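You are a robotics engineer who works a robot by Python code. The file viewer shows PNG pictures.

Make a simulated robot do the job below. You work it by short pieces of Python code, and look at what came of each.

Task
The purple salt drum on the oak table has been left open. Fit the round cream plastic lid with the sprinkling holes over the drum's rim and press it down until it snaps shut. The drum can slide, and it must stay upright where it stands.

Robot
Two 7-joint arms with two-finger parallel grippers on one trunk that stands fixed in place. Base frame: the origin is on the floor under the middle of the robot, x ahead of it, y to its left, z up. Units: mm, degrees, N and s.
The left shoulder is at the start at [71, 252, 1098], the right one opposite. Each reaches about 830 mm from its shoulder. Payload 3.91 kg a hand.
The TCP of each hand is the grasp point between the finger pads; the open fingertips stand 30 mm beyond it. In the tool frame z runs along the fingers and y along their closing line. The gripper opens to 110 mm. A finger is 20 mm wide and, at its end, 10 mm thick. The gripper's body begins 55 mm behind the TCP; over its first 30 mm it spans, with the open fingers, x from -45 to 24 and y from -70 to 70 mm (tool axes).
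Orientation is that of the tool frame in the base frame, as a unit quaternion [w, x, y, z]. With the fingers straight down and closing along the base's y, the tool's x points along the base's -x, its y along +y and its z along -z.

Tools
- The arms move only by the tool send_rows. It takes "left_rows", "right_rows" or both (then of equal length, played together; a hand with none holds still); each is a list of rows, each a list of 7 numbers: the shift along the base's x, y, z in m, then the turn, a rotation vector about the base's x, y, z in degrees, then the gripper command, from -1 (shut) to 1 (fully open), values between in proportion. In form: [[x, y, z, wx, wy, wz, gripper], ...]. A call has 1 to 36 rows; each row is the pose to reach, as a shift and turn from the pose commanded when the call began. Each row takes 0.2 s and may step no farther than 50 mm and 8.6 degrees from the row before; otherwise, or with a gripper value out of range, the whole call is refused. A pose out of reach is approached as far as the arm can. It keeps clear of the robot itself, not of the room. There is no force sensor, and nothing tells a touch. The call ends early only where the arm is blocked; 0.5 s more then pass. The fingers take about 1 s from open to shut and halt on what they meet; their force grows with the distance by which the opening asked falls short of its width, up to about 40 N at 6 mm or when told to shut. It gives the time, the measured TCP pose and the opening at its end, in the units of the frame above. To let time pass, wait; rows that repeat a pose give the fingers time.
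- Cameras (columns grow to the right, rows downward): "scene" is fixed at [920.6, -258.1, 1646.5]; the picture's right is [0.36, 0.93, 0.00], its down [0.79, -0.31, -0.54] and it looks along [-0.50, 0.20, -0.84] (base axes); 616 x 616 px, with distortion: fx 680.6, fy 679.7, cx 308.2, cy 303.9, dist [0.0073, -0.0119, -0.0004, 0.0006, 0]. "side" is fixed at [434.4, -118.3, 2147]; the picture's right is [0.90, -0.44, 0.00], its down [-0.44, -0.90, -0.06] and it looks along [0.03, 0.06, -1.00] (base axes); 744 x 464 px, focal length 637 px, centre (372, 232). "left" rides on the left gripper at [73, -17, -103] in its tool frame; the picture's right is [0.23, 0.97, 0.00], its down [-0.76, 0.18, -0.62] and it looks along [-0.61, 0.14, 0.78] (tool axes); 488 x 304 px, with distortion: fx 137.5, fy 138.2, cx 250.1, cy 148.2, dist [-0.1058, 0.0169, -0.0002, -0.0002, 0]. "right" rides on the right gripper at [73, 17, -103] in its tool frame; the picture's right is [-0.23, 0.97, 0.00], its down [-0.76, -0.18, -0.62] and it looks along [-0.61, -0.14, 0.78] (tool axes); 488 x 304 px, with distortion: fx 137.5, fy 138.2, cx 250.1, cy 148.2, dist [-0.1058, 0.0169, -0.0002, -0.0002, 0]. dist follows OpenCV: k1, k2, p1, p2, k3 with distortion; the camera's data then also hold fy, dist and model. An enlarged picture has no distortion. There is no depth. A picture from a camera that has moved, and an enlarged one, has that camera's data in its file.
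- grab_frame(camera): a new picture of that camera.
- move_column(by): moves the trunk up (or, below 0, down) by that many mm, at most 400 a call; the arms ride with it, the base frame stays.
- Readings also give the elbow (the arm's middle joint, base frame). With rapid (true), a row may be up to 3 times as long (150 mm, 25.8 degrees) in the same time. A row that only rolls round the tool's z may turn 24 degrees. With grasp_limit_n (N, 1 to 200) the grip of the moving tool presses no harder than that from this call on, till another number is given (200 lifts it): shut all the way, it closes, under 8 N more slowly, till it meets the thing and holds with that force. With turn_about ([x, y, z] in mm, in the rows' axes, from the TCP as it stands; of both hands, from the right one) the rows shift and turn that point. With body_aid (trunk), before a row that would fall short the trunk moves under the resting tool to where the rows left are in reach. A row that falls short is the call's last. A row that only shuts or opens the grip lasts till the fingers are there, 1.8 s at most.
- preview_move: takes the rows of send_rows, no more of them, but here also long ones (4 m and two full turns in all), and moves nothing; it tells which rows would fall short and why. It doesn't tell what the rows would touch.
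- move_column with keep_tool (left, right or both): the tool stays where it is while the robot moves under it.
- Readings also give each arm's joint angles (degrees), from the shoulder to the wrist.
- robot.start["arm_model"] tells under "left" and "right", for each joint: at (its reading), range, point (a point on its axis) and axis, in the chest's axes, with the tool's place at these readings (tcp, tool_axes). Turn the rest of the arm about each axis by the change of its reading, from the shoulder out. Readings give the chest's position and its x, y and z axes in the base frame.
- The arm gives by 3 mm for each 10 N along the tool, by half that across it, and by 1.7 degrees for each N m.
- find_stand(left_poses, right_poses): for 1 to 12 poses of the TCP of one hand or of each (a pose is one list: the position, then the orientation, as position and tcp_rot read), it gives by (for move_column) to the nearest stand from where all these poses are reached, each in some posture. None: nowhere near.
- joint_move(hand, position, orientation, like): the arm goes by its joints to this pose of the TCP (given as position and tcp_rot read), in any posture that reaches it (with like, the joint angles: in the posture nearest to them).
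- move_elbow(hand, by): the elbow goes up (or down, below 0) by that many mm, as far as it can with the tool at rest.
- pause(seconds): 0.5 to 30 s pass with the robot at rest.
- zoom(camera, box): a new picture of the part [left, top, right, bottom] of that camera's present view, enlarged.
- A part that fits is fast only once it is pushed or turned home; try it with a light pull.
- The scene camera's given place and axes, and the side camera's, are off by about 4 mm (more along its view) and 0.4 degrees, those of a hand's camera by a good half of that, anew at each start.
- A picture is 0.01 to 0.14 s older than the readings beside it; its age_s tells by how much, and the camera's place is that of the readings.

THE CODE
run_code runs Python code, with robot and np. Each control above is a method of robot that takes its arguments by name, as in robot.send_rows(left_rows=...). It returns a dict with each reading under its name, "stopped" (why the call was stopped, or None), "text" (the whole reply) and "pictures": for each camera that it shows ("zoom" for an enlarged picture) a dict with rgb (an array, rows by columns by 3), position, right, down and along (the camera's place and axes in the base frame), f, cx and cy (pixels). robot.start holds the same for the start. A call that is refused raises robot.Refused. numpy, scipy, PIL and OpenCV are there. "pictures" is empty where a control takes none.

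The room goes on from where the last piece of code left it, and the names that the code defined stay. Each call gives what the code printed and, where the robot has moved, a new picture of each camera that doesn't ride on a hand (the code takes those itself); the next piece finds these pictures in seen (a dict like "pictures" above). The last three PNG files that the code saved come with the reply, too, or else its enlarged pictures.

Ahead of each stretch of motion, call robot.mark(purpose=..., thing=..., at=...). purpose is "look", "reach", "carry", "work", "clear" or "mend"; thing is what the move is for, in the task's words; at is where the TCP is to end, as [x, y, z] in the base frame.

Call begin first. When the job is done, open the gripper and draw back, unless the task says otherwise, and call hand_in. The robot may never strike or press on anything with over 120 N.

Request:
begin()

```text
The code runs in /workdir/runs/start0.
time_s: 0.0
left_position: [501.9, 90.3, 1038.1]
left_tcp_rot: [0.0, -0.001, 1.0, -0.001]
left_grip_width: 110.1
left_joint angles: [149.0, 23.6, -106.2, 94.6, 116.1, -84.6, 66.0]
left_elbow: [352.0, 361.0, 1245.8]
right_position: [234.0, -186.5, 1116.7]
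right_tcp_rot: [0.0, 0.0, 1.0, -0.001]
right_grip_width: 110.1
right_joint angles: [127.1, 35.6, -41.1, 140.8, -41.4, 115.2, -60.7]
right_elbow: [347.0, -429.6, 1156.0]
trunk travel left (down, up): [-362.0, 152.0]
chest position: [54.6, -0.8, 1108.8]
chest axes: [[0.8666, 0.0, -0.4991], [0.0, 1.0, 0.0], [0.4991, 0.0, 0.8666]]
at 0 s; pictures: scene, side
```

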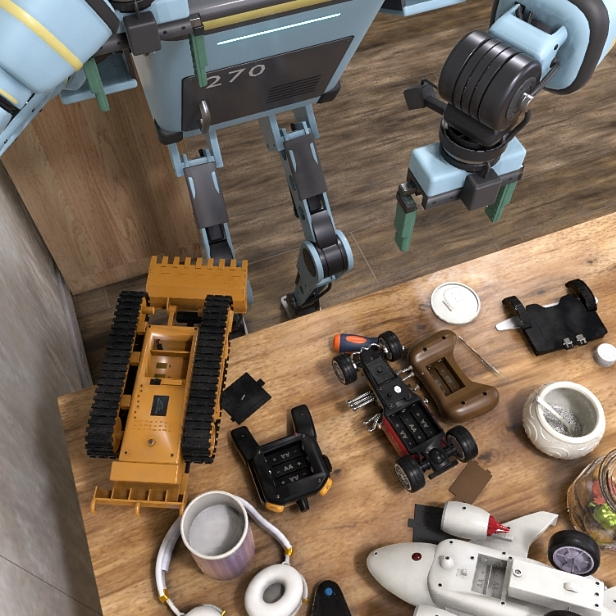

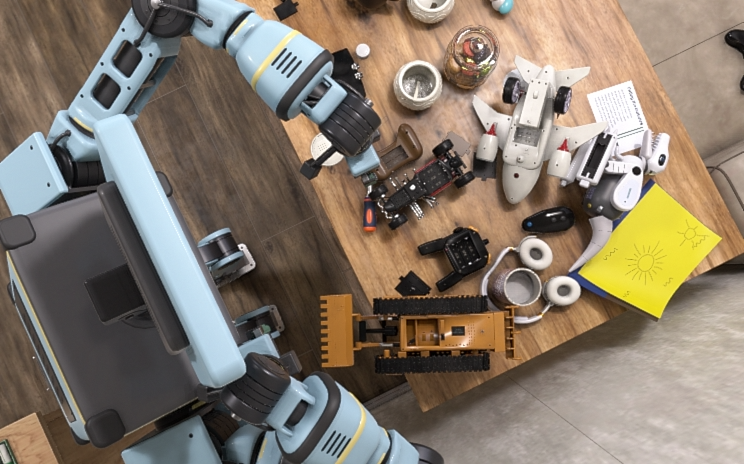

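```python
import json
print({k:v for k,v in robot.start.items() if k not in ('pictures',)})
for c,p in robot.start['pictures'].items():
    print(c,{k:v for k,v in p.items() if k!='rgb'})
from PIL import Image
def save(p,name):
    Image.fromarray(p['rgb']).save(name)
z1=robot.zoom(camera='scene',box=[405,255,505,355]); save(z1['pictures']['zoom'],'z1.png')
z2=robot.zoom(camera='scene',box=[150,470,290,610]); save(z2['pictures']['zoom'],'z2.png')
z3=robot.zoom(camera='side',box=[470,230,590,340]); save(z3['pictures']['zoom'],'z3.png')
for z in (z1,z2,z3): print({k:(v if k!='rgb' else v.shape) for k,v in z['pictures']['zoom'].items()})
```

```text
{'stopped': None, 'text': 'time_s: 0.0\nleft_position: [501.9, 90.3, 1038.1]\nleft_tcp_rot: [0.0, -0.001, 1.0, -0.001]\nleft_grip_width: 110.1\nleft_joint angles: [149.0, 23.6, -106.2, 94.6, 116.1, -84.6, 66.0]\nleft_elbow: [352.0, 361.0, 1245.8]\nright_position: [234.0, -186.5, 1116.7]\nright_tcp_rot: [0.0, 0.0, 1.0, -0.001]\nright_grip_width: 110.1\nright_joint angles: [127.1, 35.6, -41.1, 140.8, -41.4, 115.2, -60.7]\nright_elbow: [347.0, -429.6, 1156.0]\ntrunk travel left (down, up): [-362.0, 152.0]\nchest position: [54.6, -0.8, 1108.8]\nchest axes: [[0.8666, 0.0, -0.4991], [0.0, 1.0, 0.0], [0.4991, 0.0, 0.8666]]', 'time_s': 0.0, 'left_position': [501.9, 90.3, 1038.1], 'left_tcp_rot': [0.0, -0.001, 1.0, -0.001], 'left_grip_width': 110.1, 'left_joint angles': [149.0, 23.6, -106.2, 94.6, 116.1, -84.6, 66.0], 'left_elbow': [352.0, 361.0, 1245.8], 'right_position': [234.0, -186.5, 1116.7], 'right_tcp_rot': [0.0, 0.0, 1.0, -0.001], 'right_grip_width': 110.1, 'right_joint angles': [127.1, 35.6, -41.1, 140.8, -41.4, 115.2, -60.7], 'right_elbow': [347.0, -429.6, 1156.0], 'trunk travel left (down, up)': [-362.0, 152.0], 'chest position':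 [54.6, -0.8, 1108.8], 'chest axes': [[0.8666, 0.0, -0.4991], [0.0, 1.0, 0.0], [0.4991, 0.0, 0.8666]], 'arm_model': {'left': {'at': [148.98, 23.62, -106.23, 94.61, 116.12, -84.62, 66.01], 'range': [[-66.0, 170.0], [-23.0, 147.0], [-147.0, 147.0], [2.0, 144.0], [-164.0, 164.0], [-115.0, 115.0], [-172.0, 172.0]], 'point': [[20.0, 182.0, 0.0], [20.0, 252.0, 0.0], [67.1, 292.0, 78.4], [190.3, 358.9, 266.9], [244.6, 279.4, 302.8], [327.9, 89.5, 328.2], [355.3, 89.5, 280.6]], 'axis': [[0.0, -1.0, 0.0], [-0.857, 0.0, 0.5154], [-0.4722, -0.4007, -0.7852], [0.7651, 0.2561, -0.5908], [-0.3984, 0.9091, -0.1218], [-0.791, -0.4078, -0.4561], [-0.4996, 0.0003, 0.8663]], 'slides': [False, False, False, False, False, False, False], 'tcp': [422.8, 89.5, 163.6], 'tool_axes': [[-0.8663, -0.0013, -0.4996], [-0.001, 1.0, -0.0009], [0.4996, -0.0003, -0.8663]]}, 'right': {'at': [127.08, 35.64, -41.11, 140.75, -41.36, 115.16, -60.72], 'range': [[-66.0, 170.0], [-23.0, 147.0], [-147.0, 147.0], [2.0, 144.0], [-164.0, 164.0], [-115.0, 115.0], [-172.0, 172.0]], 'point': [[20.0, -182.0, 0.0], [20.0, -252.0, 0.0], [84.7, -310.2, 48.9], [231.3, -429.9, 188.0], [181.6, -350.9, 231.1], [57.1, -186.0, 261.8], [84.5, -186.1, 214.2]], 'axis': [[0.0, -1.0, 0.0], [0.6029, 0.0, -0.7978], [0.6484, -0.5827, 0.49], [-0.7467, -0.6123, 0.2599], [-0.5961, 0.7893, 0.147], [-0.7555, -0.4895, -0.4355], [0.4995, -0.0002, -0.8663]], 'slides': [False, False, False, False, False, False, False], 'tcp': [152.0, -186.1, 97.2], 'tool_axes': [[-0.8663, -0.0004, -0.4995], [-0.0002, 1.0, -0.0003], [0.4995, -0.0002, -0.8663]]}}}
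scene {'position': array([ 920.6, -258.1, 1646.5]), 'right': array([0.3643, 0.9313, 0.    ]), 'down': array([ 0.786 , -0.3074, -0.5364]), 'along': array([-0.4996,  0.1954, -0.8439]), 'f': 680.6, 'cx': 308.2, 'cy': 303.9, 'fy': 679.7, 'dist': array([ 0.0073, -0.0119, -0.0004,  0.0006,  0.    ]), 'model': 'radial', 'age_s': 0.114}
right {'position': array([ 161.5, -167.7, 1219. ]), 'right': array([ 2.259e-01,  9.741e-01, -1.000e-04]), 'down': array([ 0.7618, -0.1767,  0.6232]), 'along': array([ 0.6071, -0.1408, -0.7821]), 'f': 137.5, 'cx': 250.1, 'cy': 148.2, 'fy': 138.2, 'dist': array([-0.1058,  0.0169, -0.0002, -0.0002,  0.    ]), 'model': 'radial', 'age_s': 0.023}
left {'position': array([ 429.1,   72.4, 1141.1]), 'right': array([-0.2281,  0.9737, -0.0015]), 'down': array([0.7609, 0.1792, 0.6236]), 'along': array([ 0.6074,  0.1411, -0.7817]), 'f': 137.5, 'cx': 250.1, 'cy': 148.2, 'fy': 138.2, 'dist': array([-0.1058,  0.0169, -0.0002, -0.0002,  0.    ]), 'model': 'radial', 'age_s': 0.051}
side {'position': array([ 434.4, -118.3, 2147. ]), 'right': array([ 0.8973, -0.4414,  0.    ]), 'down': array([-0.4405, -0.8954, -0.0646]), 'along': array([ 0.0285,  0.058 , -0.9979]), 'f': 637.4, 'cx': 372.0, 'cy': 232.0, 'age_s': 0.068}
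{'position': array([ 920.6, -258.1, 1646.5]), 'right': array([0.3643, 0.9313, 0.    ]), 'down': array([ 0.786 , -0.3074, -0.5364]), 'along': array([-0.4996,  0.1954, -0.8439]), 'f': 4189.8, 'cx': -595.2, 'cy': 301.1, 'age_s': 0.114, 'rgb': (616, 616, 3)}
{'position': array([ 920.6, -258.1, 1646.5]), 'right': array([0.3643, 0.9313, 0.    ]), 'down': array([ 0.786 , -0.3074, -0.5364]), 'along': array([-0.4996,  0.1954, -0.8439]), 'f': 2991.6, 'cx': 695.7, 'cy': -731.0, 'age_s': 0.114, 'rgb': (616, 616, 3)}
{'position': array([ 434.4, -118.3, 2147. ]), 'right': array([ 0.8973, -0.4414,  0.    ]), 'down': array([-0.4405, -0.8954, -0.0646]), 'along': array([ 0.0285,  0.058 , -0.9979]), 'f': 2688.7, 'cx': -294.5, 'cy': 8.4, 'age_s': 0.068, 'rgb': (464, 744, 3)}
at 0 s; pictures: z1.png, z2.png, z3.png
```

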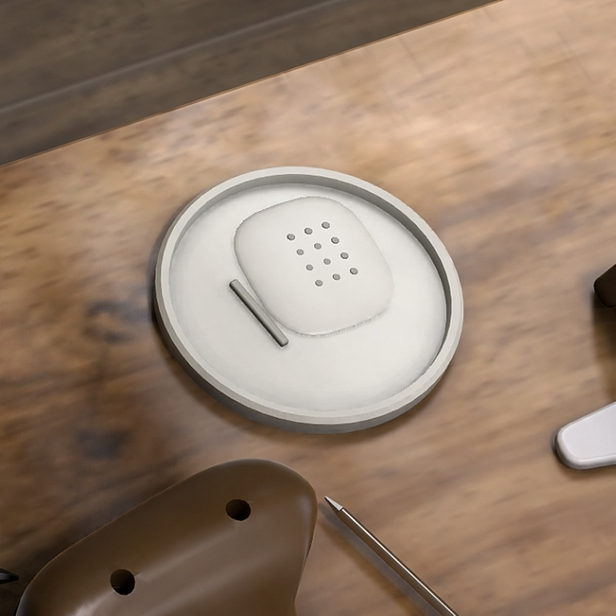

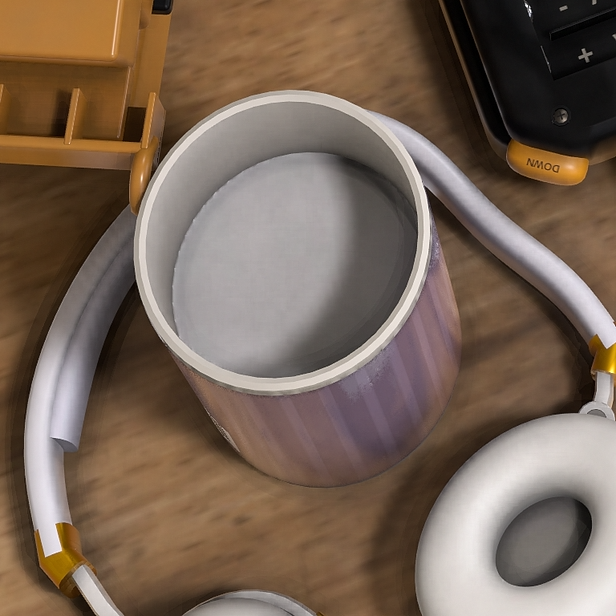

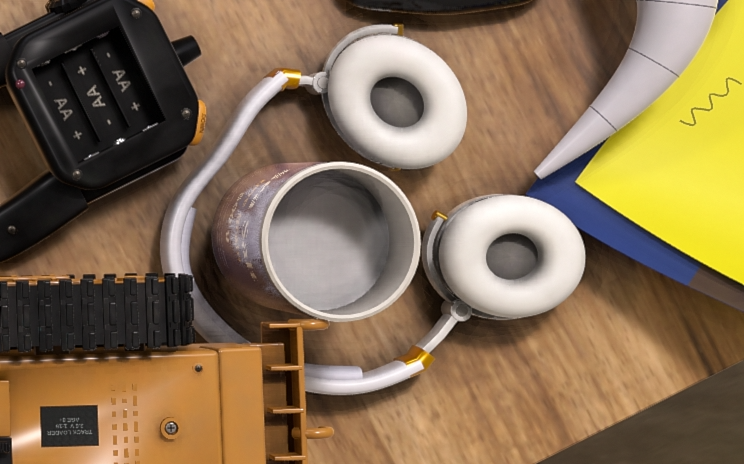

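```python
import cv2
pl=robot.grab_frame(camera='left')['pictures']['left']; pr=robot.grab_frame(camera='right')['pictures']['right']
im=np.vstack([pl['rgb'],pr['rgb']]); Image.fromarray(im).resize((976,1216),Image.LANCZOS).save('h.png')
z4=robot.zoom(camera='side',box=[285,115,375,185]); save(z4['pictures']['zoom'],'z4.png')
z5=robot.zoom(camera='left',box=[150,110,350,270]); save(z5['pictures']['zoom'],'z5.png')
print({k:(v if k!='rgb' else v.shape) for k,v in z4['pictures']['zoom'].items()})
print({k:(v if k!='rgb' else v.shape) for k,v in z5['pictures']['zoom'].items()})
```

```text
{'position': array([ 434.4, -118.3, 2147. ]), 'right': array([ 0.8973, -0.4414,  0.    ]), 'down': array([-0.4405, -0.8954, -0.0646]), 'along': array([ 0.0285,  0.058 , -0.9979]), 'f': 4225.1, 'cx': 650.4, 'cy': 775.5, 'age_s': 0.068, 'rgb': (464, 744, 3)}
{'position': array([ 429.1,   72.4, 1141.1]), 'right': array([-0.2281,  0.9737, -0.0015]), 'down': array([0.7609, 0.1792, 0.6236]), 'along': array([ 0.6074,  0.1411, -0.7817]), 'f': 234.8, 'cx': 243.9, 'cy': 69.2, 'age_s': 0.051, 'rgb': (308, 488, 3)}
at 0 s; pictures: h.png, z4.png, z5.png
```

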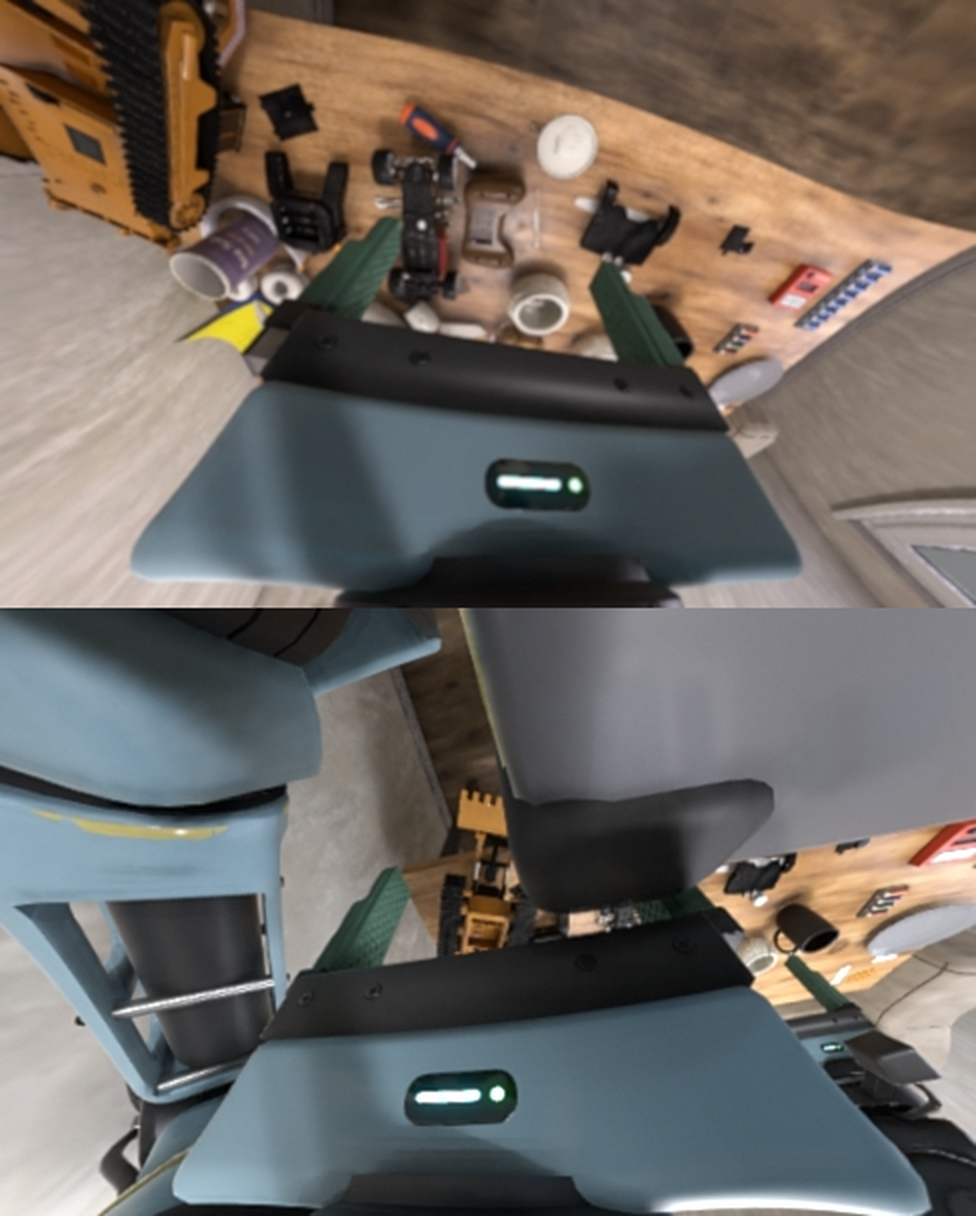

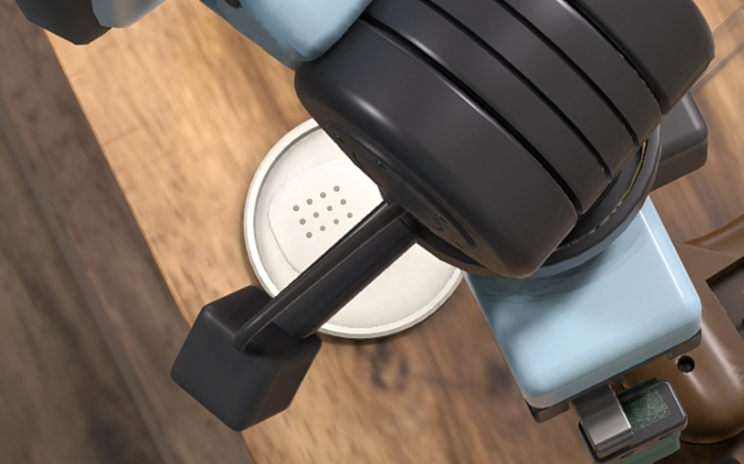

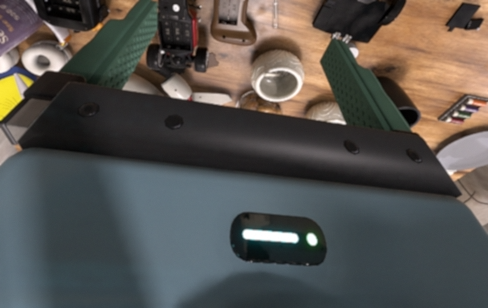

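```python
def ray(p,u,v):
    if 'dist' in p and p.get('dist') is not None:
        K=np.array([[p['f'],0,p['cx']],[0,p.get('fy',p['f']),p['cy']],[0,0,1.]])
        x,y=cv2.undistortPointsIter(np.array([[[u,v]]],float),K,np.array(p['dist'],float),None,None,(cv2.TERM_CRITERIA_COUNT|cv2.TERM_CRITERIA_EPS,100,1e-9))[0,0]
    else:
        x=(u-p['cx'])/p['f']; y=(v-p['cy'])/p['f']
    d=np.array(p['along'])+x*np.array(p['right'])+y*np.array(p['down'])
    return np.array(p['position'],float),d/np.linalg.norm(d)
def proj(p,X):
    X=np.atleast_2d(X)-np.array(p['position'])
    x=X@np.array(p['right'])/(X@np.array(p['along'])); y=X@np.array(p['down'])/(X@np.array(p['along']))
    if 'dist' in p and p.get('dist') is not None:
        k1,k2,p1,p2,k3=p['dist']; r2=x*x+y*y; s=1+k1*r2+k2*r2**2+k3*r2**3
        x,y=x*s+2*p1*x*y+p2*(r2+2*x*x), y*s+p1*(r2+2*y*y)+2*p2*x*y
    return np.c_[p['cx']+p['f']*x,p['cy']+p.get('fy',p['f'])*y]
def tri(rs):
    A=np.zeros((3,3));b=np.zeros(3)
    for o,d in rs:
        M=np.eye(3)-np.outer(d,d);A+=M;b+=M@o
    X=np.linalg.solve(A,b)
    return X,[np.linalg.norm((np.eye(3)-np.outer(d,d))@(X-o)) for o,d in rs]
def onz(p,u,v,z):
    o,d=ray(p,u,v); return o+d*(z-o[2])/d[2]
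Z1,Z2,Z3,Z4=[z['pictures']['zoom'] for z in (z1,z2,z3,z4)]
print('holes',tri([ray(Z1,322,254),ray(Z4,323,212)]))
print('lid c',tri([ray(Z1,310,295),ray(Z4,357,226),ray(pl,283.5,73.5)]))
print('drum c',tri([ray(Z2,283,243),ray(Z3,341,241)]))
print('drum c',tri([ray(Z2,283,243),ray(Z3,341,241),ray(pl,99,(277)/2)]))
for n,Z,s in (('a',Z1,2),('b',Z2,2),('c',Z3,2)):
    Image.fromarray(Z['rgb']).resize((Z['rgb'].shape[1]*s,Z['rgb'].shape[0]*s),Image.BICUBIC).save(n+'.png')
```

```text
holes (array([458.31967263, 179.84673419, 741.07886733]), [np.float64(2.83449171642738), np.float64(2.8344917164273373)])
lid c (array([469.30322009, 170.9034273 , 743.75579397]), [np.float64(3.7064900238510217), np.float64(2.291978029078355), np.float64(3.3354225746315453)])
drum c (array([ 693.85057487, -280.51652772,  858.46590172]), [np.float64(3.295303024993121), np.float64(3.295303024993059)])
drum c (array([ 695.23998054, -279.4874543 ,  872.84445544]), [np.float64(4.3076632666552275), np.float64(5.350948213662209), np.float64(2.2491140099341855)])
at 0 s; pictures: a.png, b.png, c.png
```

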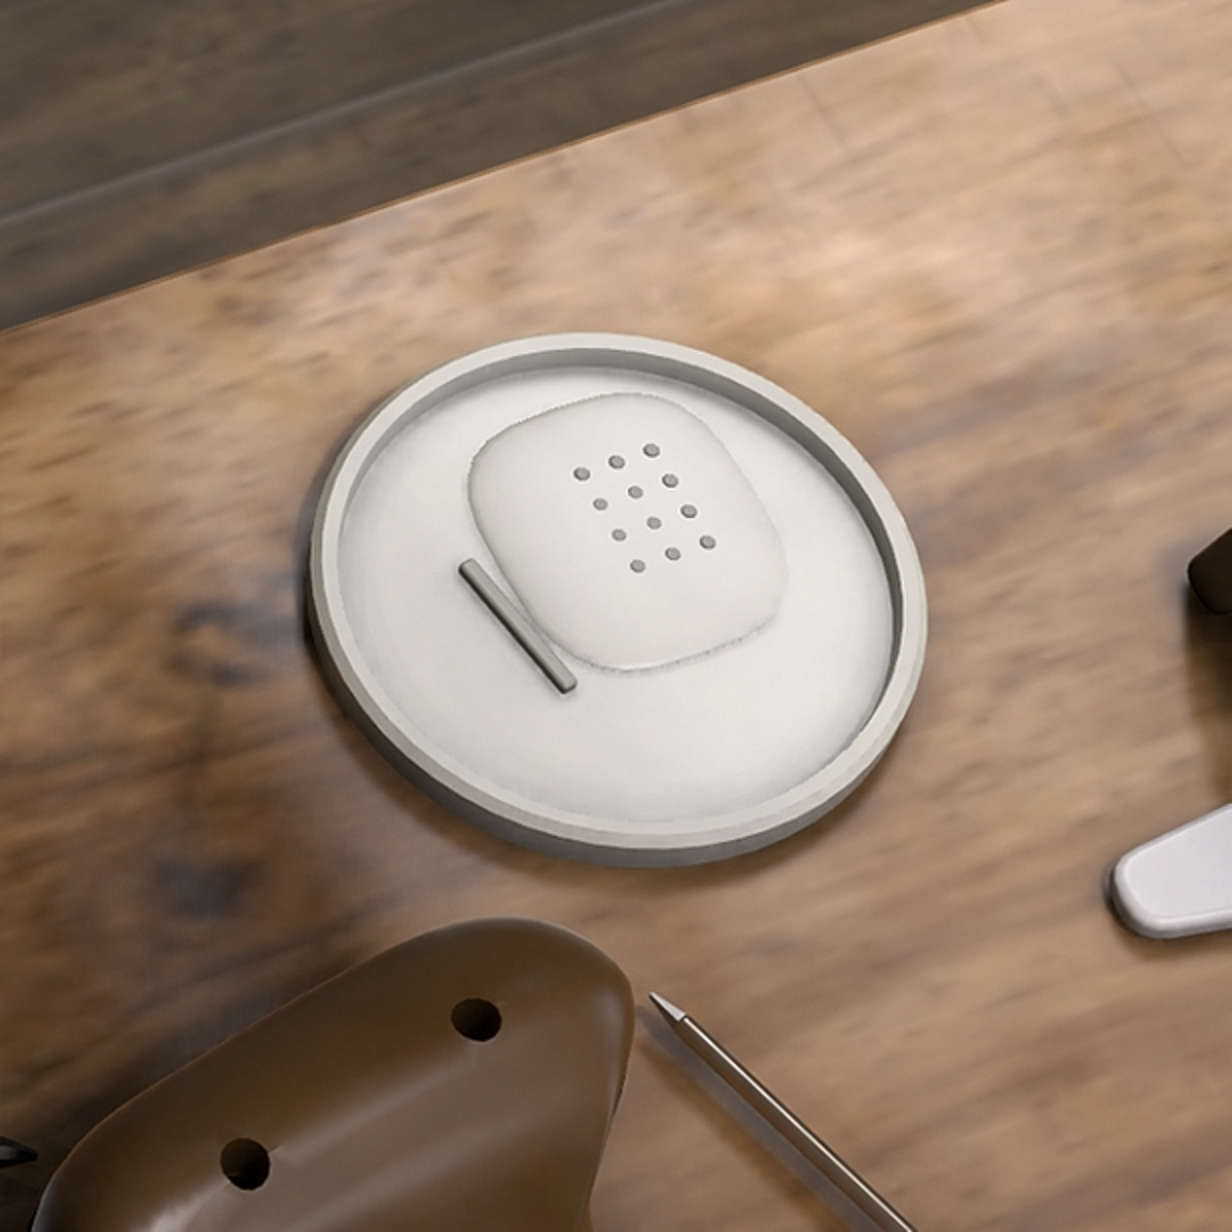

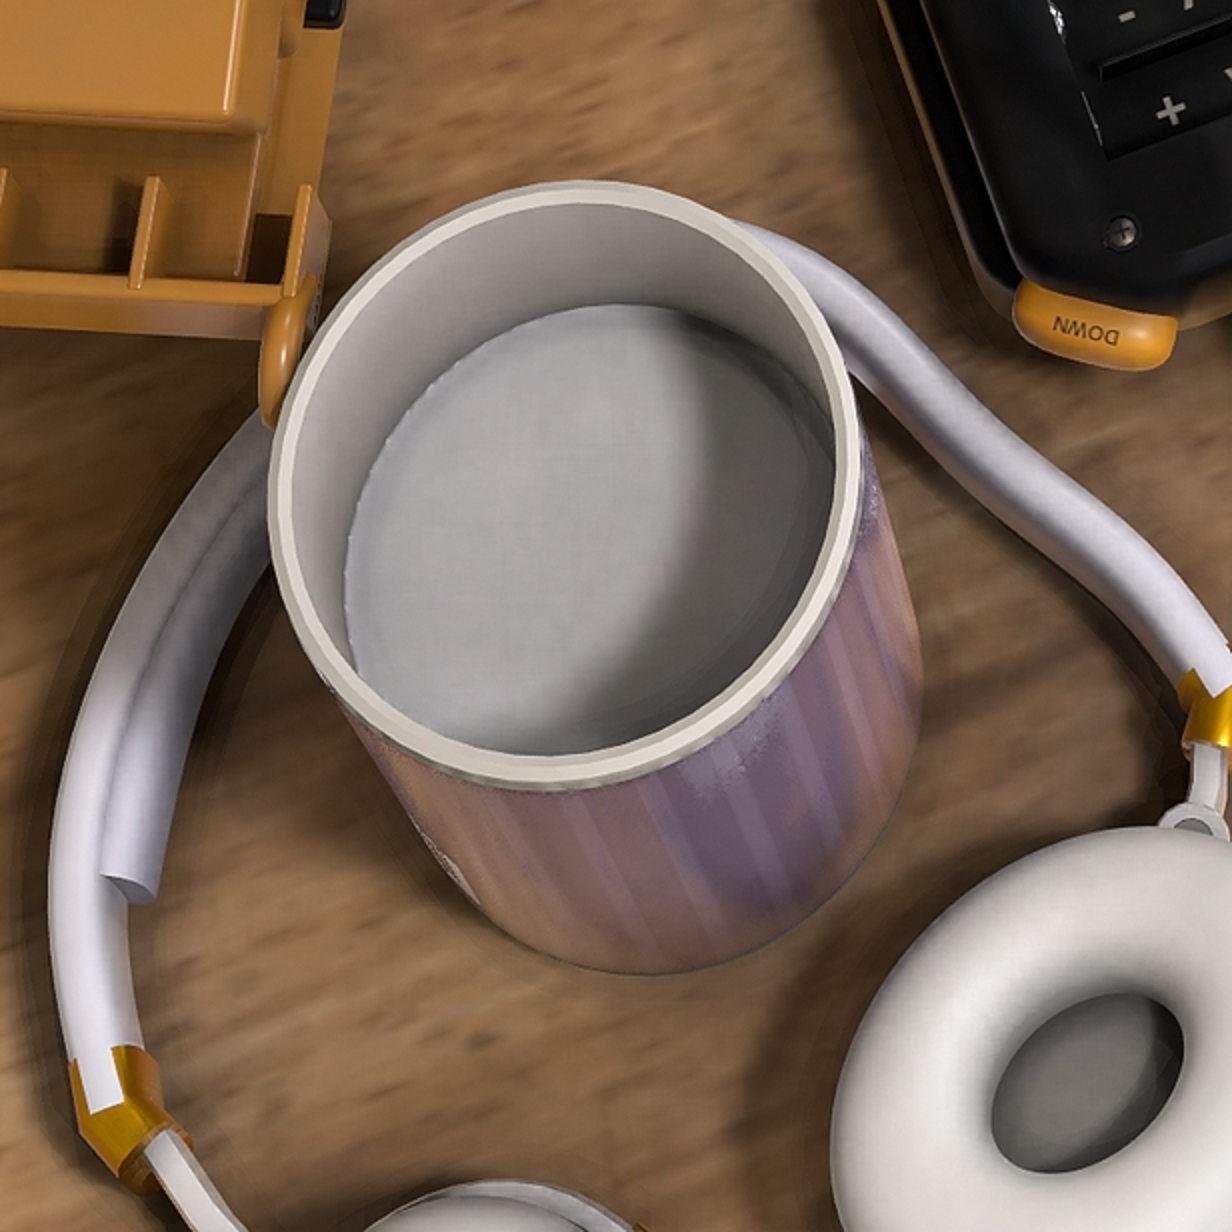

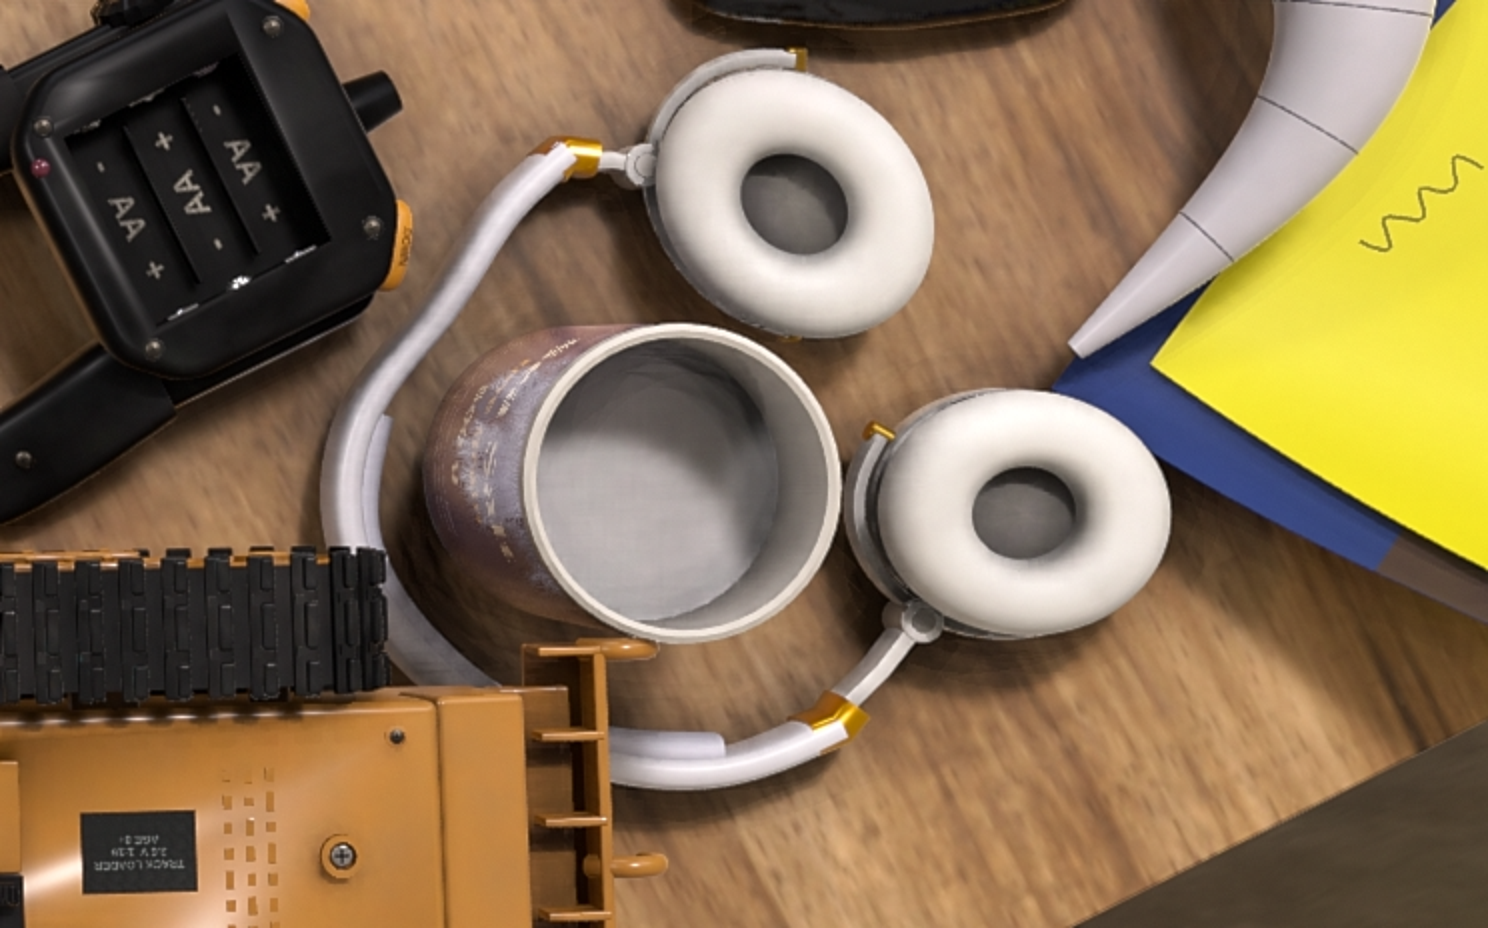

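```python
print('hook',tri([ray(Z2,272/2,428/2),ray(Z3,657/2,649/2)]))
print('screw remote',tri([ray(Z2,1122/2,232/2),ray(Z3,372/2,226/2)]))
print('down',tri([ray(Z2,1087/2,330/2),ray(Z3,404/2,245/2)]))
print('ear',tri([ray(Z2,1088/2,1082/2),ray(Z3,794/2,204/2)]))
S=robot.start['pictures']['scene'];D=robot.start['pictures']['side']
print('loader screw',tri([ray(S,149,443),ray(Z3,342/2,857/2)]))
print('loader label',tri([ray(S,159,405),ray(Z3,138/2,852/2)]))
print('table corner',tri([ray(S,57,397),ray(D,423,411)]))
print('car white',tri([ray(S,398,389),ray(D,412,189)]))
from scipy.optimize import least_squares
from scipy.ndimage import map_coordinates,gaussian_filter
def fitc(p,pts,z):
    P=np.array([onz(p,u,v,z)[:2] for u,v in pts])
    r=least_squares(lambda q:np.linalg.norm(P-q[:2],axis=1)-q[2],[*P.mean(0),35],loss='soft_l1',f_scale=0.2)
    return np.round(r.x,2),np.round(np.std(r.fun),2)
lid1=np.array([(590,333),(700,350),(800,403),(880,484),(927,620),(900,718),(830,790),(650,848),(500,815),(380,724),(311,570),(340,455),(420,378),(500,344)])/2
dr2=np.array([(580,181),(700,204),(800,287),(850,383),(859,470),(830,600),(760,695),(650,767),(550,781),(440,760),(330,674),(268,500),(300,360),(380,258),(480,198)])/2
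dr3=np.array([(680,323),(760,343),(820,405),(842,485),(820,563),(760,624),(685,643),(600,620),(545,565),(523,485),(545,402),(600,345)])/2
for z in (735,745,755): print(z,'lid',fitc(Z1,lid1,z))
for z in (850,860,870,880): print(z,'drum',fitc(Z2,dr2,z),fitc(Z3,dr3,z))
base2=np.array([(480,905),(560,957),(650,974),(760,950),(850,880),(905,790),(922,690)])/2
base3=np.array([(423,470),(440,400),(490,350),(440,545),(490,598)])/2
for z in (725,735,745,755): print(z,'base',fitc(Z2,base2,z),fitc(Z3,base3,z))
```

```text
hook (array([ 671.38801666, -314.06202109,  854.01221853]), [np.float64(3.4581954039308833), np.float64(3.4581954039309735)])
screw remote (array([ 667.42637865, -197.38926669,  784.55766721]), [np.float64(3.3160093125514845), np.float64(3.316009312551534)])
down (array([ 674.96705941, -206.1122667 ,  770.74997672]), [np.float64(3.317782570204094), np.float64(3.3177825702040646)])
ear (array([ 770.39563642, -240.86204118,  766.5532777 ]), [np.float64(2.986106468318245), np.float64(2.9861064683181353)])
loader screw (array([ 578.95349486, -322.51198166,  876.11850808]), [np.float64(4.57423584239395), np.float64(4.574235842393981)])
loader label (array([ 536.4001636 , -299.52916918,  877.67488128]), [np.float64(3.982204987234662), np.float64(3.982204987234792)])
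table corner (array([ 401.80370971, -440.5161267 ,  740.82425265]), [np.float64(5.468311224661546), np.float64(5.46831122466169)])
car white (array([590.13257777,   4.58658251, 793.33794666]), [np.float64(0.7534281399136163), np.float64(0.753428139913634)])
735 lid (array([463.56, 171.21,  39.31]), np.float64(0.23))
745 lid (array([468.58, 166.5 ,  38.88]), np.float64(0.23))
755 lid (array([473.59, 161.79,  38.45]), np.float64(0.22))
850 drum (array([ 689.04, -283.71,   38.67]), np.float64(0.32)) (array([ 696.04, -278.5 ,   38.34]), np.float64(0.2))
860 drum (array([ 691.95, -283.39,   38.18]), np.float64(0.32)) (array([ 694.02, -277.27,   38.04]), np.float64(0.2))
870 drum (array([ 694.86, -283.06,   37.7 ]), np.float64(0.32)) (array([ 692.  , -276.03,   37.75]), np.float64(0.19))
880 drum (array([ 697.76, -282.74,   37.21]), np.float64(0.31)) (array([ 689.99, -274.8 ,   37.45]), np.float64(0.19))
725 base (array([ 690.27, -283.59,   38.  ]), np.float64(0.08)) (array([ 695.21, -278.74,   38.53]), np.float64(0.2))
735 base (array([ 692.77, -283.31,   37.59]), np.float64(0.08)) (array([ 693.37, -277.61,   38.26]), np.float64(0.2))
745 base (array([ 695.27, -283.04,   37.18]), np.float64(0.08)) (array([ 691.54, -276.49,   37.99]), np.float64(0.2))
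755 base (array([ 697.77, -282.76,   36.76]), np.float64(0.08)) (array([ 689.71, -275.36,   37.72]), np.float64(0.2))
at 0 s; pictures: none, as the robot has not moved
```

```python
from scipy.spatial.transform import Rotation as R
def ortho(p,c,z,half=110,s=4):
    # up = +x, left = +y
    n=int(2*half*s); a=(np.arange(n)-n/2)/s
    X=c[0]-a[:,None]+0*a[None,:]; Y=c[1]-a[None,:]+0*a[:,None]
    uv=proj(p,np.c_[X.ravel(),Y.ravel(),np.full(X.size,z)])
    im=cv2.remap(p['rgb'],uv[:,0].reshape(n,n).astype('f4'),uv[:,1].reshape(n,n).astype('f4'),cv2.INTER_CUBIC)
    for r in (40,50,60,70): cv2.circle(im,(n//2,n//2),int(r*s),(0,255,0),1)
    return im
za=robot.zoom(camera='scene',box=[370,215,550,395])['pictures']['zoom']
zb=robot.zoom(camera='scene',box=[100,410,320,616])['pictures']['zoom']
Image.fromarray(np.hstack([ortho(za,(469,167),745,s=3),ortho(zb,(694,-283),867,s=3)])).save('o.png')
def quat(yaw,tilt=None):
    r=R.from_euler('z',yaw,degrees=True)*R.from_quat([0,1,0,0])
    q=r.as_quat(); return [q[3],q[0],q[1],q[2]]
for y1,y2 in ((0,0),(15,15),(30,30),(45,45),(90,60)):
    try:
        r=robot.find_stand(right_poses=[[469,169,768]+quat(y1),[469,169,900]+quat(y1),[694,-280,940]+quat(y2),[694,-280,875]+quat(y2)])
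        print(y1,y2,r['text'])
    except Exception as e: print(e)
r=robot.find_stand(left_poses=[[469,169,768]+quat(-30),[469,169,900]+quat(-30),[694,-280,940]+quat(-40),[694,-280,875]+quat(-40)]);print('left',r['text'])
```

```text
0 0 by: None
15 15 by: None
30 30 by: None
45 45 by: None
90 60 by: None
left by: None
at 0 s; pictures: scene, side, o.png
```

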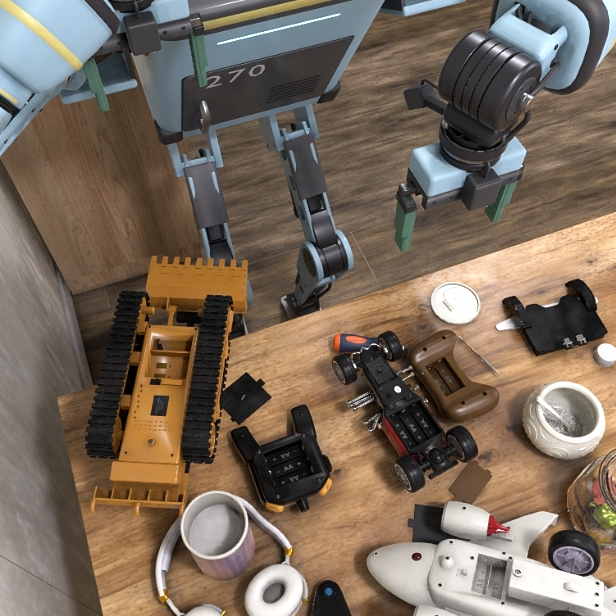

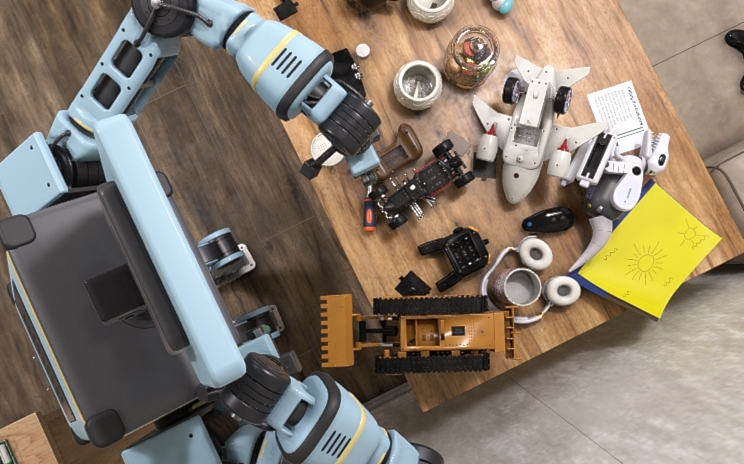

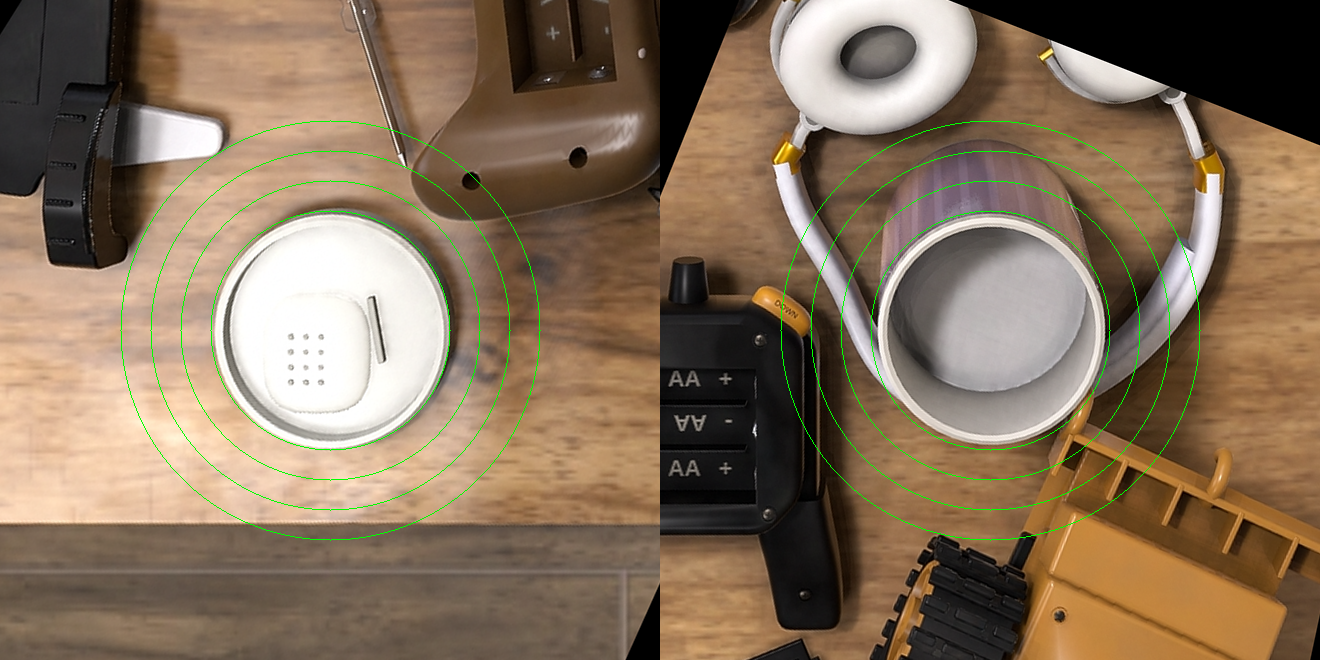

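```python
for hand in ('right','left'):
  for name,P in (('lid',[469,169,768]),('lidup',[469,169,850]),('drum',[694,-280,890]),('drumup',[694,-280,930])):
    out=[]
    for y in (-90,-45,0,45,90,180):
        try:
            r=robot.find_stand(**{hand+'_poses':[P+quat(y)]}); out.append((y,r['text']))
        except Exception as e: out.append((y,str(e)))
    print(hand,name,out)
```

```text
right lid [(-90, 'by: None'), (-45, 'by: None'), (0, 'by: None'), (45, 'by: None'), (90, 'by: None'), (180, 'by: None')]
right lidup [(-90, 'by: None'), (-45, 'by: None'), (0, 'by: None'), (45, 'by: None'), (90, 'by: None'), (180, 'by: None')]
right drum [(-90, 'by: -200.0'), (-45, 'by: -200.0'), (0, 'by: -200.0'), (45, 'by: -200.0'), (90, 'by: -200.0'), (180, 'by: -200.0')]
right drumup [(-90, 'by: None'), (-45, 'by: None'), (0, 'by: None'), (45, 'by: None'), (90, 'by: None'), (180, 'by: None')]
left lid [(-90, 'by: 0.0'), (-45, 'by: 0.0'), (0, 'by: 0.0'), (45, 'by: 0.0'), (90, 'by: 0.0'), (180, 'by: 0.0')]
left lidup [(-90, 'by: 0.0'), (-45, 'by: 0.0'), (0, 'by: 0.0'), (45, 'by: 0.0'), (90, 'by: 0.0'), (180, 'by: 0.0')]
left drum [(-90, 'by: None'), (-45, 'by: None'), (0, 'by: None'), (45, 'by: None'), (90, 'by: None'), (180, 'by: None')]
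left drumup [(-90, 'by: None'), (-45, 'by: None'), (0, 'by: None'), (45, 'by: None'), (90, 'by: None'), (180, 'by: None')]
at 0 s; pictures: scene, side
```

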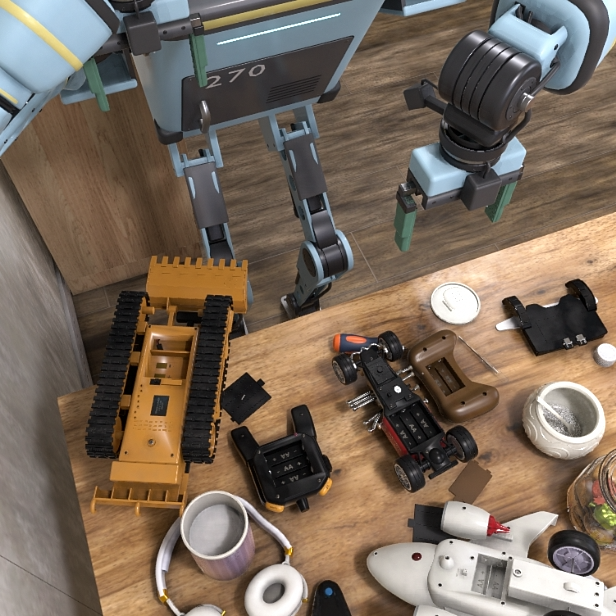

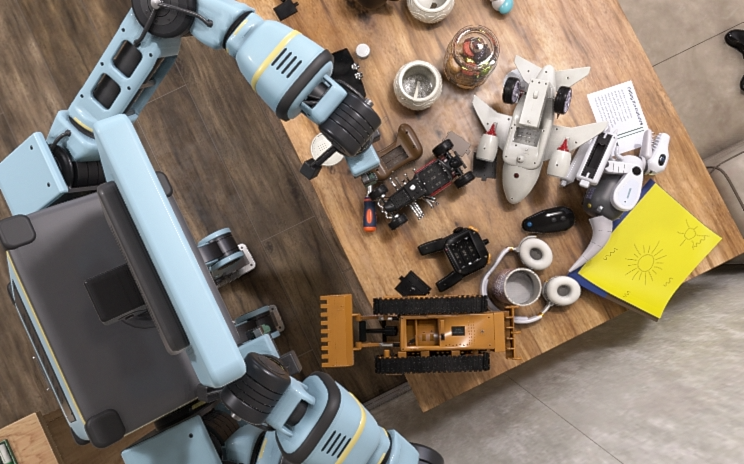

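```python
def rot(yaw,tilt=0):
    # tilt>0: fingers lean forward (along the heading 'yaw'), about the closing line
    return R.from_euler('z',yaw,degrees=True)*R.from_euler('y',-tilt,degrees=True)*R.from_quat([0,1,0,0])
def q4(r):
    q=r.as_quat(); return [float(q[3]),float(q[0]),float(q[1]),float(q[2])]
def r4(q): return R.from_quat([q[1],q[2],q[3],q[0]])
print(rot(0,30).as_matrix().round(2))
for name,P0 in (('lid',[469,169,742]),('drum',[694,-280,865]),('drumup',[694,-280,920])):
  for t in (0,10,20,30,40,50):
    out=[]
    for y in (-30,0,15,30,45,60,90):
        rr=rot(y,t); P=list(np.array(P0)-rr.apply([0,0,24]))
        r=robot.find_stand(right_poses=[[float(a) for a in P]+q4(rr)]); out.append((y,r.get('by')))
    print(name,t,out)
cur=robot.start
def row(hand,P,rr,g,cur):
    p0=np.array(cur[hand+'_position']); r0=r4(cur[hand+'_tcp_rot'])
    return [*((np.array(P)-p0)/1000),*np.degrees((rr*r0.inv()).as_rotvec()),g]
r=robot.preview_move(right_rows=[row('right',[450,-150,1000],rot(20),1,cur),row('right',[469,169,850],rot(45),1,cur),row('right',[469,169,768],rot(45),1,cur)]);print(r['text'])
r=robot.preview_move(right_rows=[row('right',[450,-250,1000],rot(0),1,cur),row('right',[694,-280,930],rot(0),1,cur),row('right',[694,-280,890],rot(0),1,cur)]);print(r['text'])
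```

```text
[[-0.87  0.    0.5 ]
 [ 0.    1.    0.  ]
 [-0.5   0.   -0.87]]
lid 0 [(-30, None), (0, None), (15, None), (30, None), (45, None), (60, None), (90, None)]
lid 10 [(-30, None), (0, -100.0), (15, -100.0), (30, -100.0), (45, -100.0), (60, -100.0), (90, 0.0)]
lid 20 [(-30, None), (0, -100.0), (15, -100.0), (30, -100.0), (45, -100.0), (60, -100.0), (90, 0.0)]
lid 30 [(-30, None), (0, -100.0), (15, -100.0), (30, 0.0), (45, 0.0), (60, 0.0), (90, 0.0)]
lid 40 [(-30, None), (0, -100.0), (15, 0.0), (30, 0.0), (45, 0.0), (60, 0.0), (90, 0.0)]
lid 50 [(-30, None), (0, None), (15, 0.0), (30, 0.0), (45, 0.0), (60, 0.0), (90, 0.0)]
drum 0 [(-30, -200.0), (0, -200.0), (15, -200.0), (30, -200.0), (45, -200.0), (60, -200.0), (90, -200.0)]
drum 10 [(-30, -100.0), (0, -100.0), (15, -100.0), (30, -100.0), (45, -100.0), (60, -100.0), (90, None)]
drum 20 [(-30, -100.0), (0, -100.0), (15, -100.0), (30, -100.0), (45, -100.0), (60, -100.0), (90, None)]
drum 30 [(-30, -100.0), (0, 0.0), (15, -100.0), (30, -100.0), (45, -100.0), (60, -200.0), (90, None)]
drum 40 [(-30, 0.0), (0, 0.0), (15, 0.0), (30, 0.0), (45, -200.0), (60, -200.0), (90, None)]
drum 50 [(-30, 0.0), (0, 0.0), (15, 0.0), (30, 0.0), (45, -100.0), (60, -200.0), (90, None)]
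drumup 0 [(-30, None), (0, None), (15, None), (30, None), (45, None), (60, None), (90, None)]
drumup 10 [(-30, 0.0), (0, 0.0), (15, 0.0), (30, 0.0), (45, 0.0), (60, 0.0), (90, None)]
drumup 20 [(-30, 0.0), (0, 0.0), (15, 0.0), (30, 0.0), (45, 0.0), (60, 0.0), (90, None)]
drumup 30 [(-30, -100.0), (0, 0.0), (15, -100.0), (30, -100.0), (45, -100.0), (60, -100.0), (90, None)]
drumup 40 [(-30, 0.0), (0, 0.0), (15, 0.0), (30, 0.0), (45, -100.0), (60, -100.0), (90, None)]
drumup 50 [(-30, 0.0), (0, 0.0), (15, 0.0), (30, 0.0), (45, -100.0), (60, -100.0), (90, None)]
right hand would fall short: row 2, 3 (row 2: the arm would meet the other arm; short by 194.0 mm and 14.0 degrees; no clear posture reaches the last pose from here; it does with the tool turned by [15.0, 0.0, 0.0] degrees about the base axes; with body_aid the robot looks for a place from which the rows are in reach)
every row is in reach
at 0 s; pictures: scene, side
```

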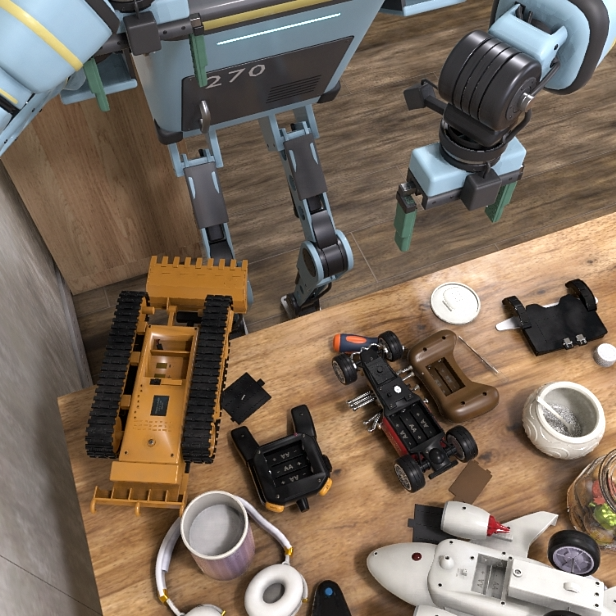

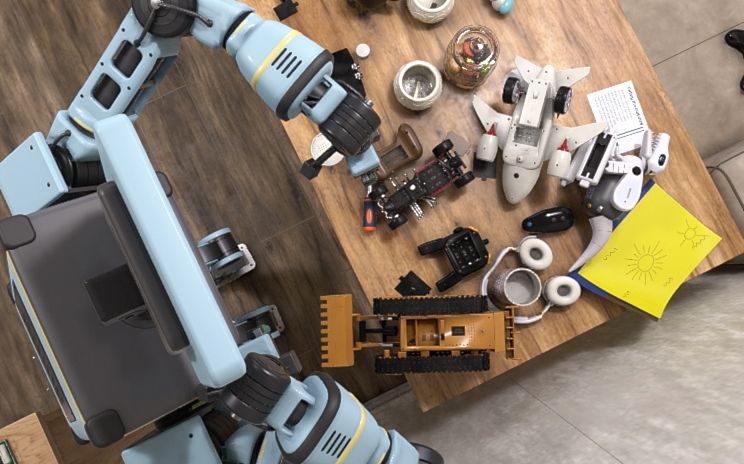

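```python
Lp=[430,400,1060]
for t in (0,10,20):
  for y1,y2 in ((0,10),(10,20),(90,30)):
    def T(P0,y): 
        rr=rot(y,t); return np.array(P0)-rr.apply([0,0,24]),rr
    way=[([430,-130,1020],y1*0.3),([469,100,900],y1),([469,169,820],y1),([469,169,742],y1),([469,169,830],y1),([520,50,940],y1),([694,-280,920],y2),([694,-280,865],y2),([694,-280,850],y2)]
    rows=[row('right',*T(P,y),0.7,cur) for P,y in way]
    lrows=[row('left',Lp,rot(0),1,cur)]*len(rows)
    r=robot.preview_move(right_rows=rows,left_rows=lrows);print(t,y1,y2,r['text'])
print(r.keys())
```

```text
0 0 10 right hand would fall short: row 4, 5 (row 4: the arm would meet the robot's body; short by 29.0 mm and 0.0 degrees; another posture of the arm reaches the last pose; with body_aid the robot looks for a place from which the rows are in reach)
0 10 20 right hand would fall short: row 4, 5, 7, 8, 9 (row 4: the arm would meet the robot's body; short by 29.0 mm and 0.0 degrees; another posture of the arm reaches the last pose; with body_aid the robot looks for a place from which the rows are in reach)
0 90 30 right hand would fall short: row 2, 3, 4, 5, 6, 7, 8, 9 (row 2: joint 7 at its end (1 is at the shoulder); short by 52.0 mm and 13.0 degrees; another posture of the arm reaches the last pose; with body_aid the robot looks for a place from which the rows are in reach)
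10 0 10 every row is in reach
10 10 20 right hand would fall short: row 7, 8, 9 (row 7: joint 7 at its end (1 is at the shoulder); short by 5.0 mm and 0.0 degrees; another posture of the arm reaches the last pose; with body_aid the robot looks for a place from which the rows are in reach)
10 90 30 right hand would fall short: row 2, 3, 4, 5, 6, 7, 8, 9 (row 2: joint 7 at its end (1 is at the shoulder); short by 44.0 mm and 11.0 degrees; another posture of the arm reaches the last pose; with body_aid the robot looks for a place from which the rows are in reach)
20 0 10 every row is in reach
20 10 20 every row is in reach
20 90 30 right hand would fall short: row 2, 3, 4, 5, 6, 7, 8, 9 (row 2: joint 7 at its end (1 is at the shoulder); short by 45.0 mm and 11.0 degrees; another posture of the arm reaches the last pose; with body_aid the robot looks for a place from which the rows are in reach)
dict_keys(['stopped', 'text', 'right hand would fall short', 'pictures'])
at 0 s; pictures: scene, side
```

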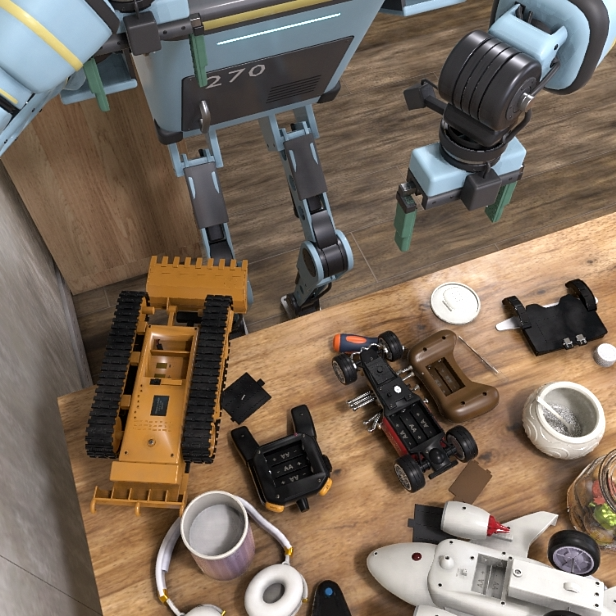

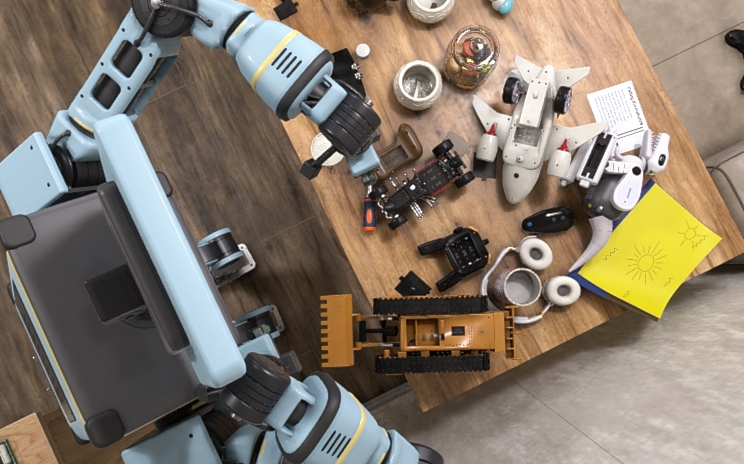

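```python
def circ(c,r,z,n=180):
    a=np.linspace(0,2*np.pi,n); return np.c_[c[0]+r*np.cos(a),c[1]+r*np.sin(a),np.full(n,z)]
def crop(p,box,s):
    im=Image.fromarray(p['rgb']).crop(box); return np.array(im.resize((im.width*s,im.height*s),Image.BICUBIC))
Image.fromarray(crop(Z1,(140,150,480,450),4)).save('a.png')
# radial unwrap of the lid in the plane of its top
def unwrap(p,c,z,r0,r1,s=20,n=1080):
    rr=np.arange(r0,r1,1/s); a=np.linspace(0,2*np.pi,n,endpoint=False)
    X=c[0]+rr[:,None]*np.cos(a); Y=c[1]+rr[:,None]*np.sin(a)
    uv=proj(p,np.c_[X.ravel(),Y.ravel(),np.full(X.size,z)])
    im=cv2.remap(p['rgb'],uv[:,0].reshape(X.shape).astype('f4'),uv[:,1].reshape(X.shape).astype('f4'),cv2.INTER_CUBIC)
    for r in range(int(r0),int(r1)):
        y=int((r-r0)*s); cv2.line(im,(0,y),(12,y),(255,0,0),1)
        if r%2==0: cv2.putText(im,str(r),(14,y+5),0,0.45,(255,0,0),1)
    for d in range(0,360,30): cv2.putText(im,str(d),(int(d*n/360),12),0,0.45,(0,0,255),1)
    return im
Image.fromarray(np.vstack([unwrap(Z1,(468.58,166.5),745,28,48),unwrap(Z2,(694,-283.15),867,30,44),unwrap(Z3,(692.6,-276.4),867,30,44)])).save('b.png')
```

```text
at 0 s; pictures: a.png, b.png
```

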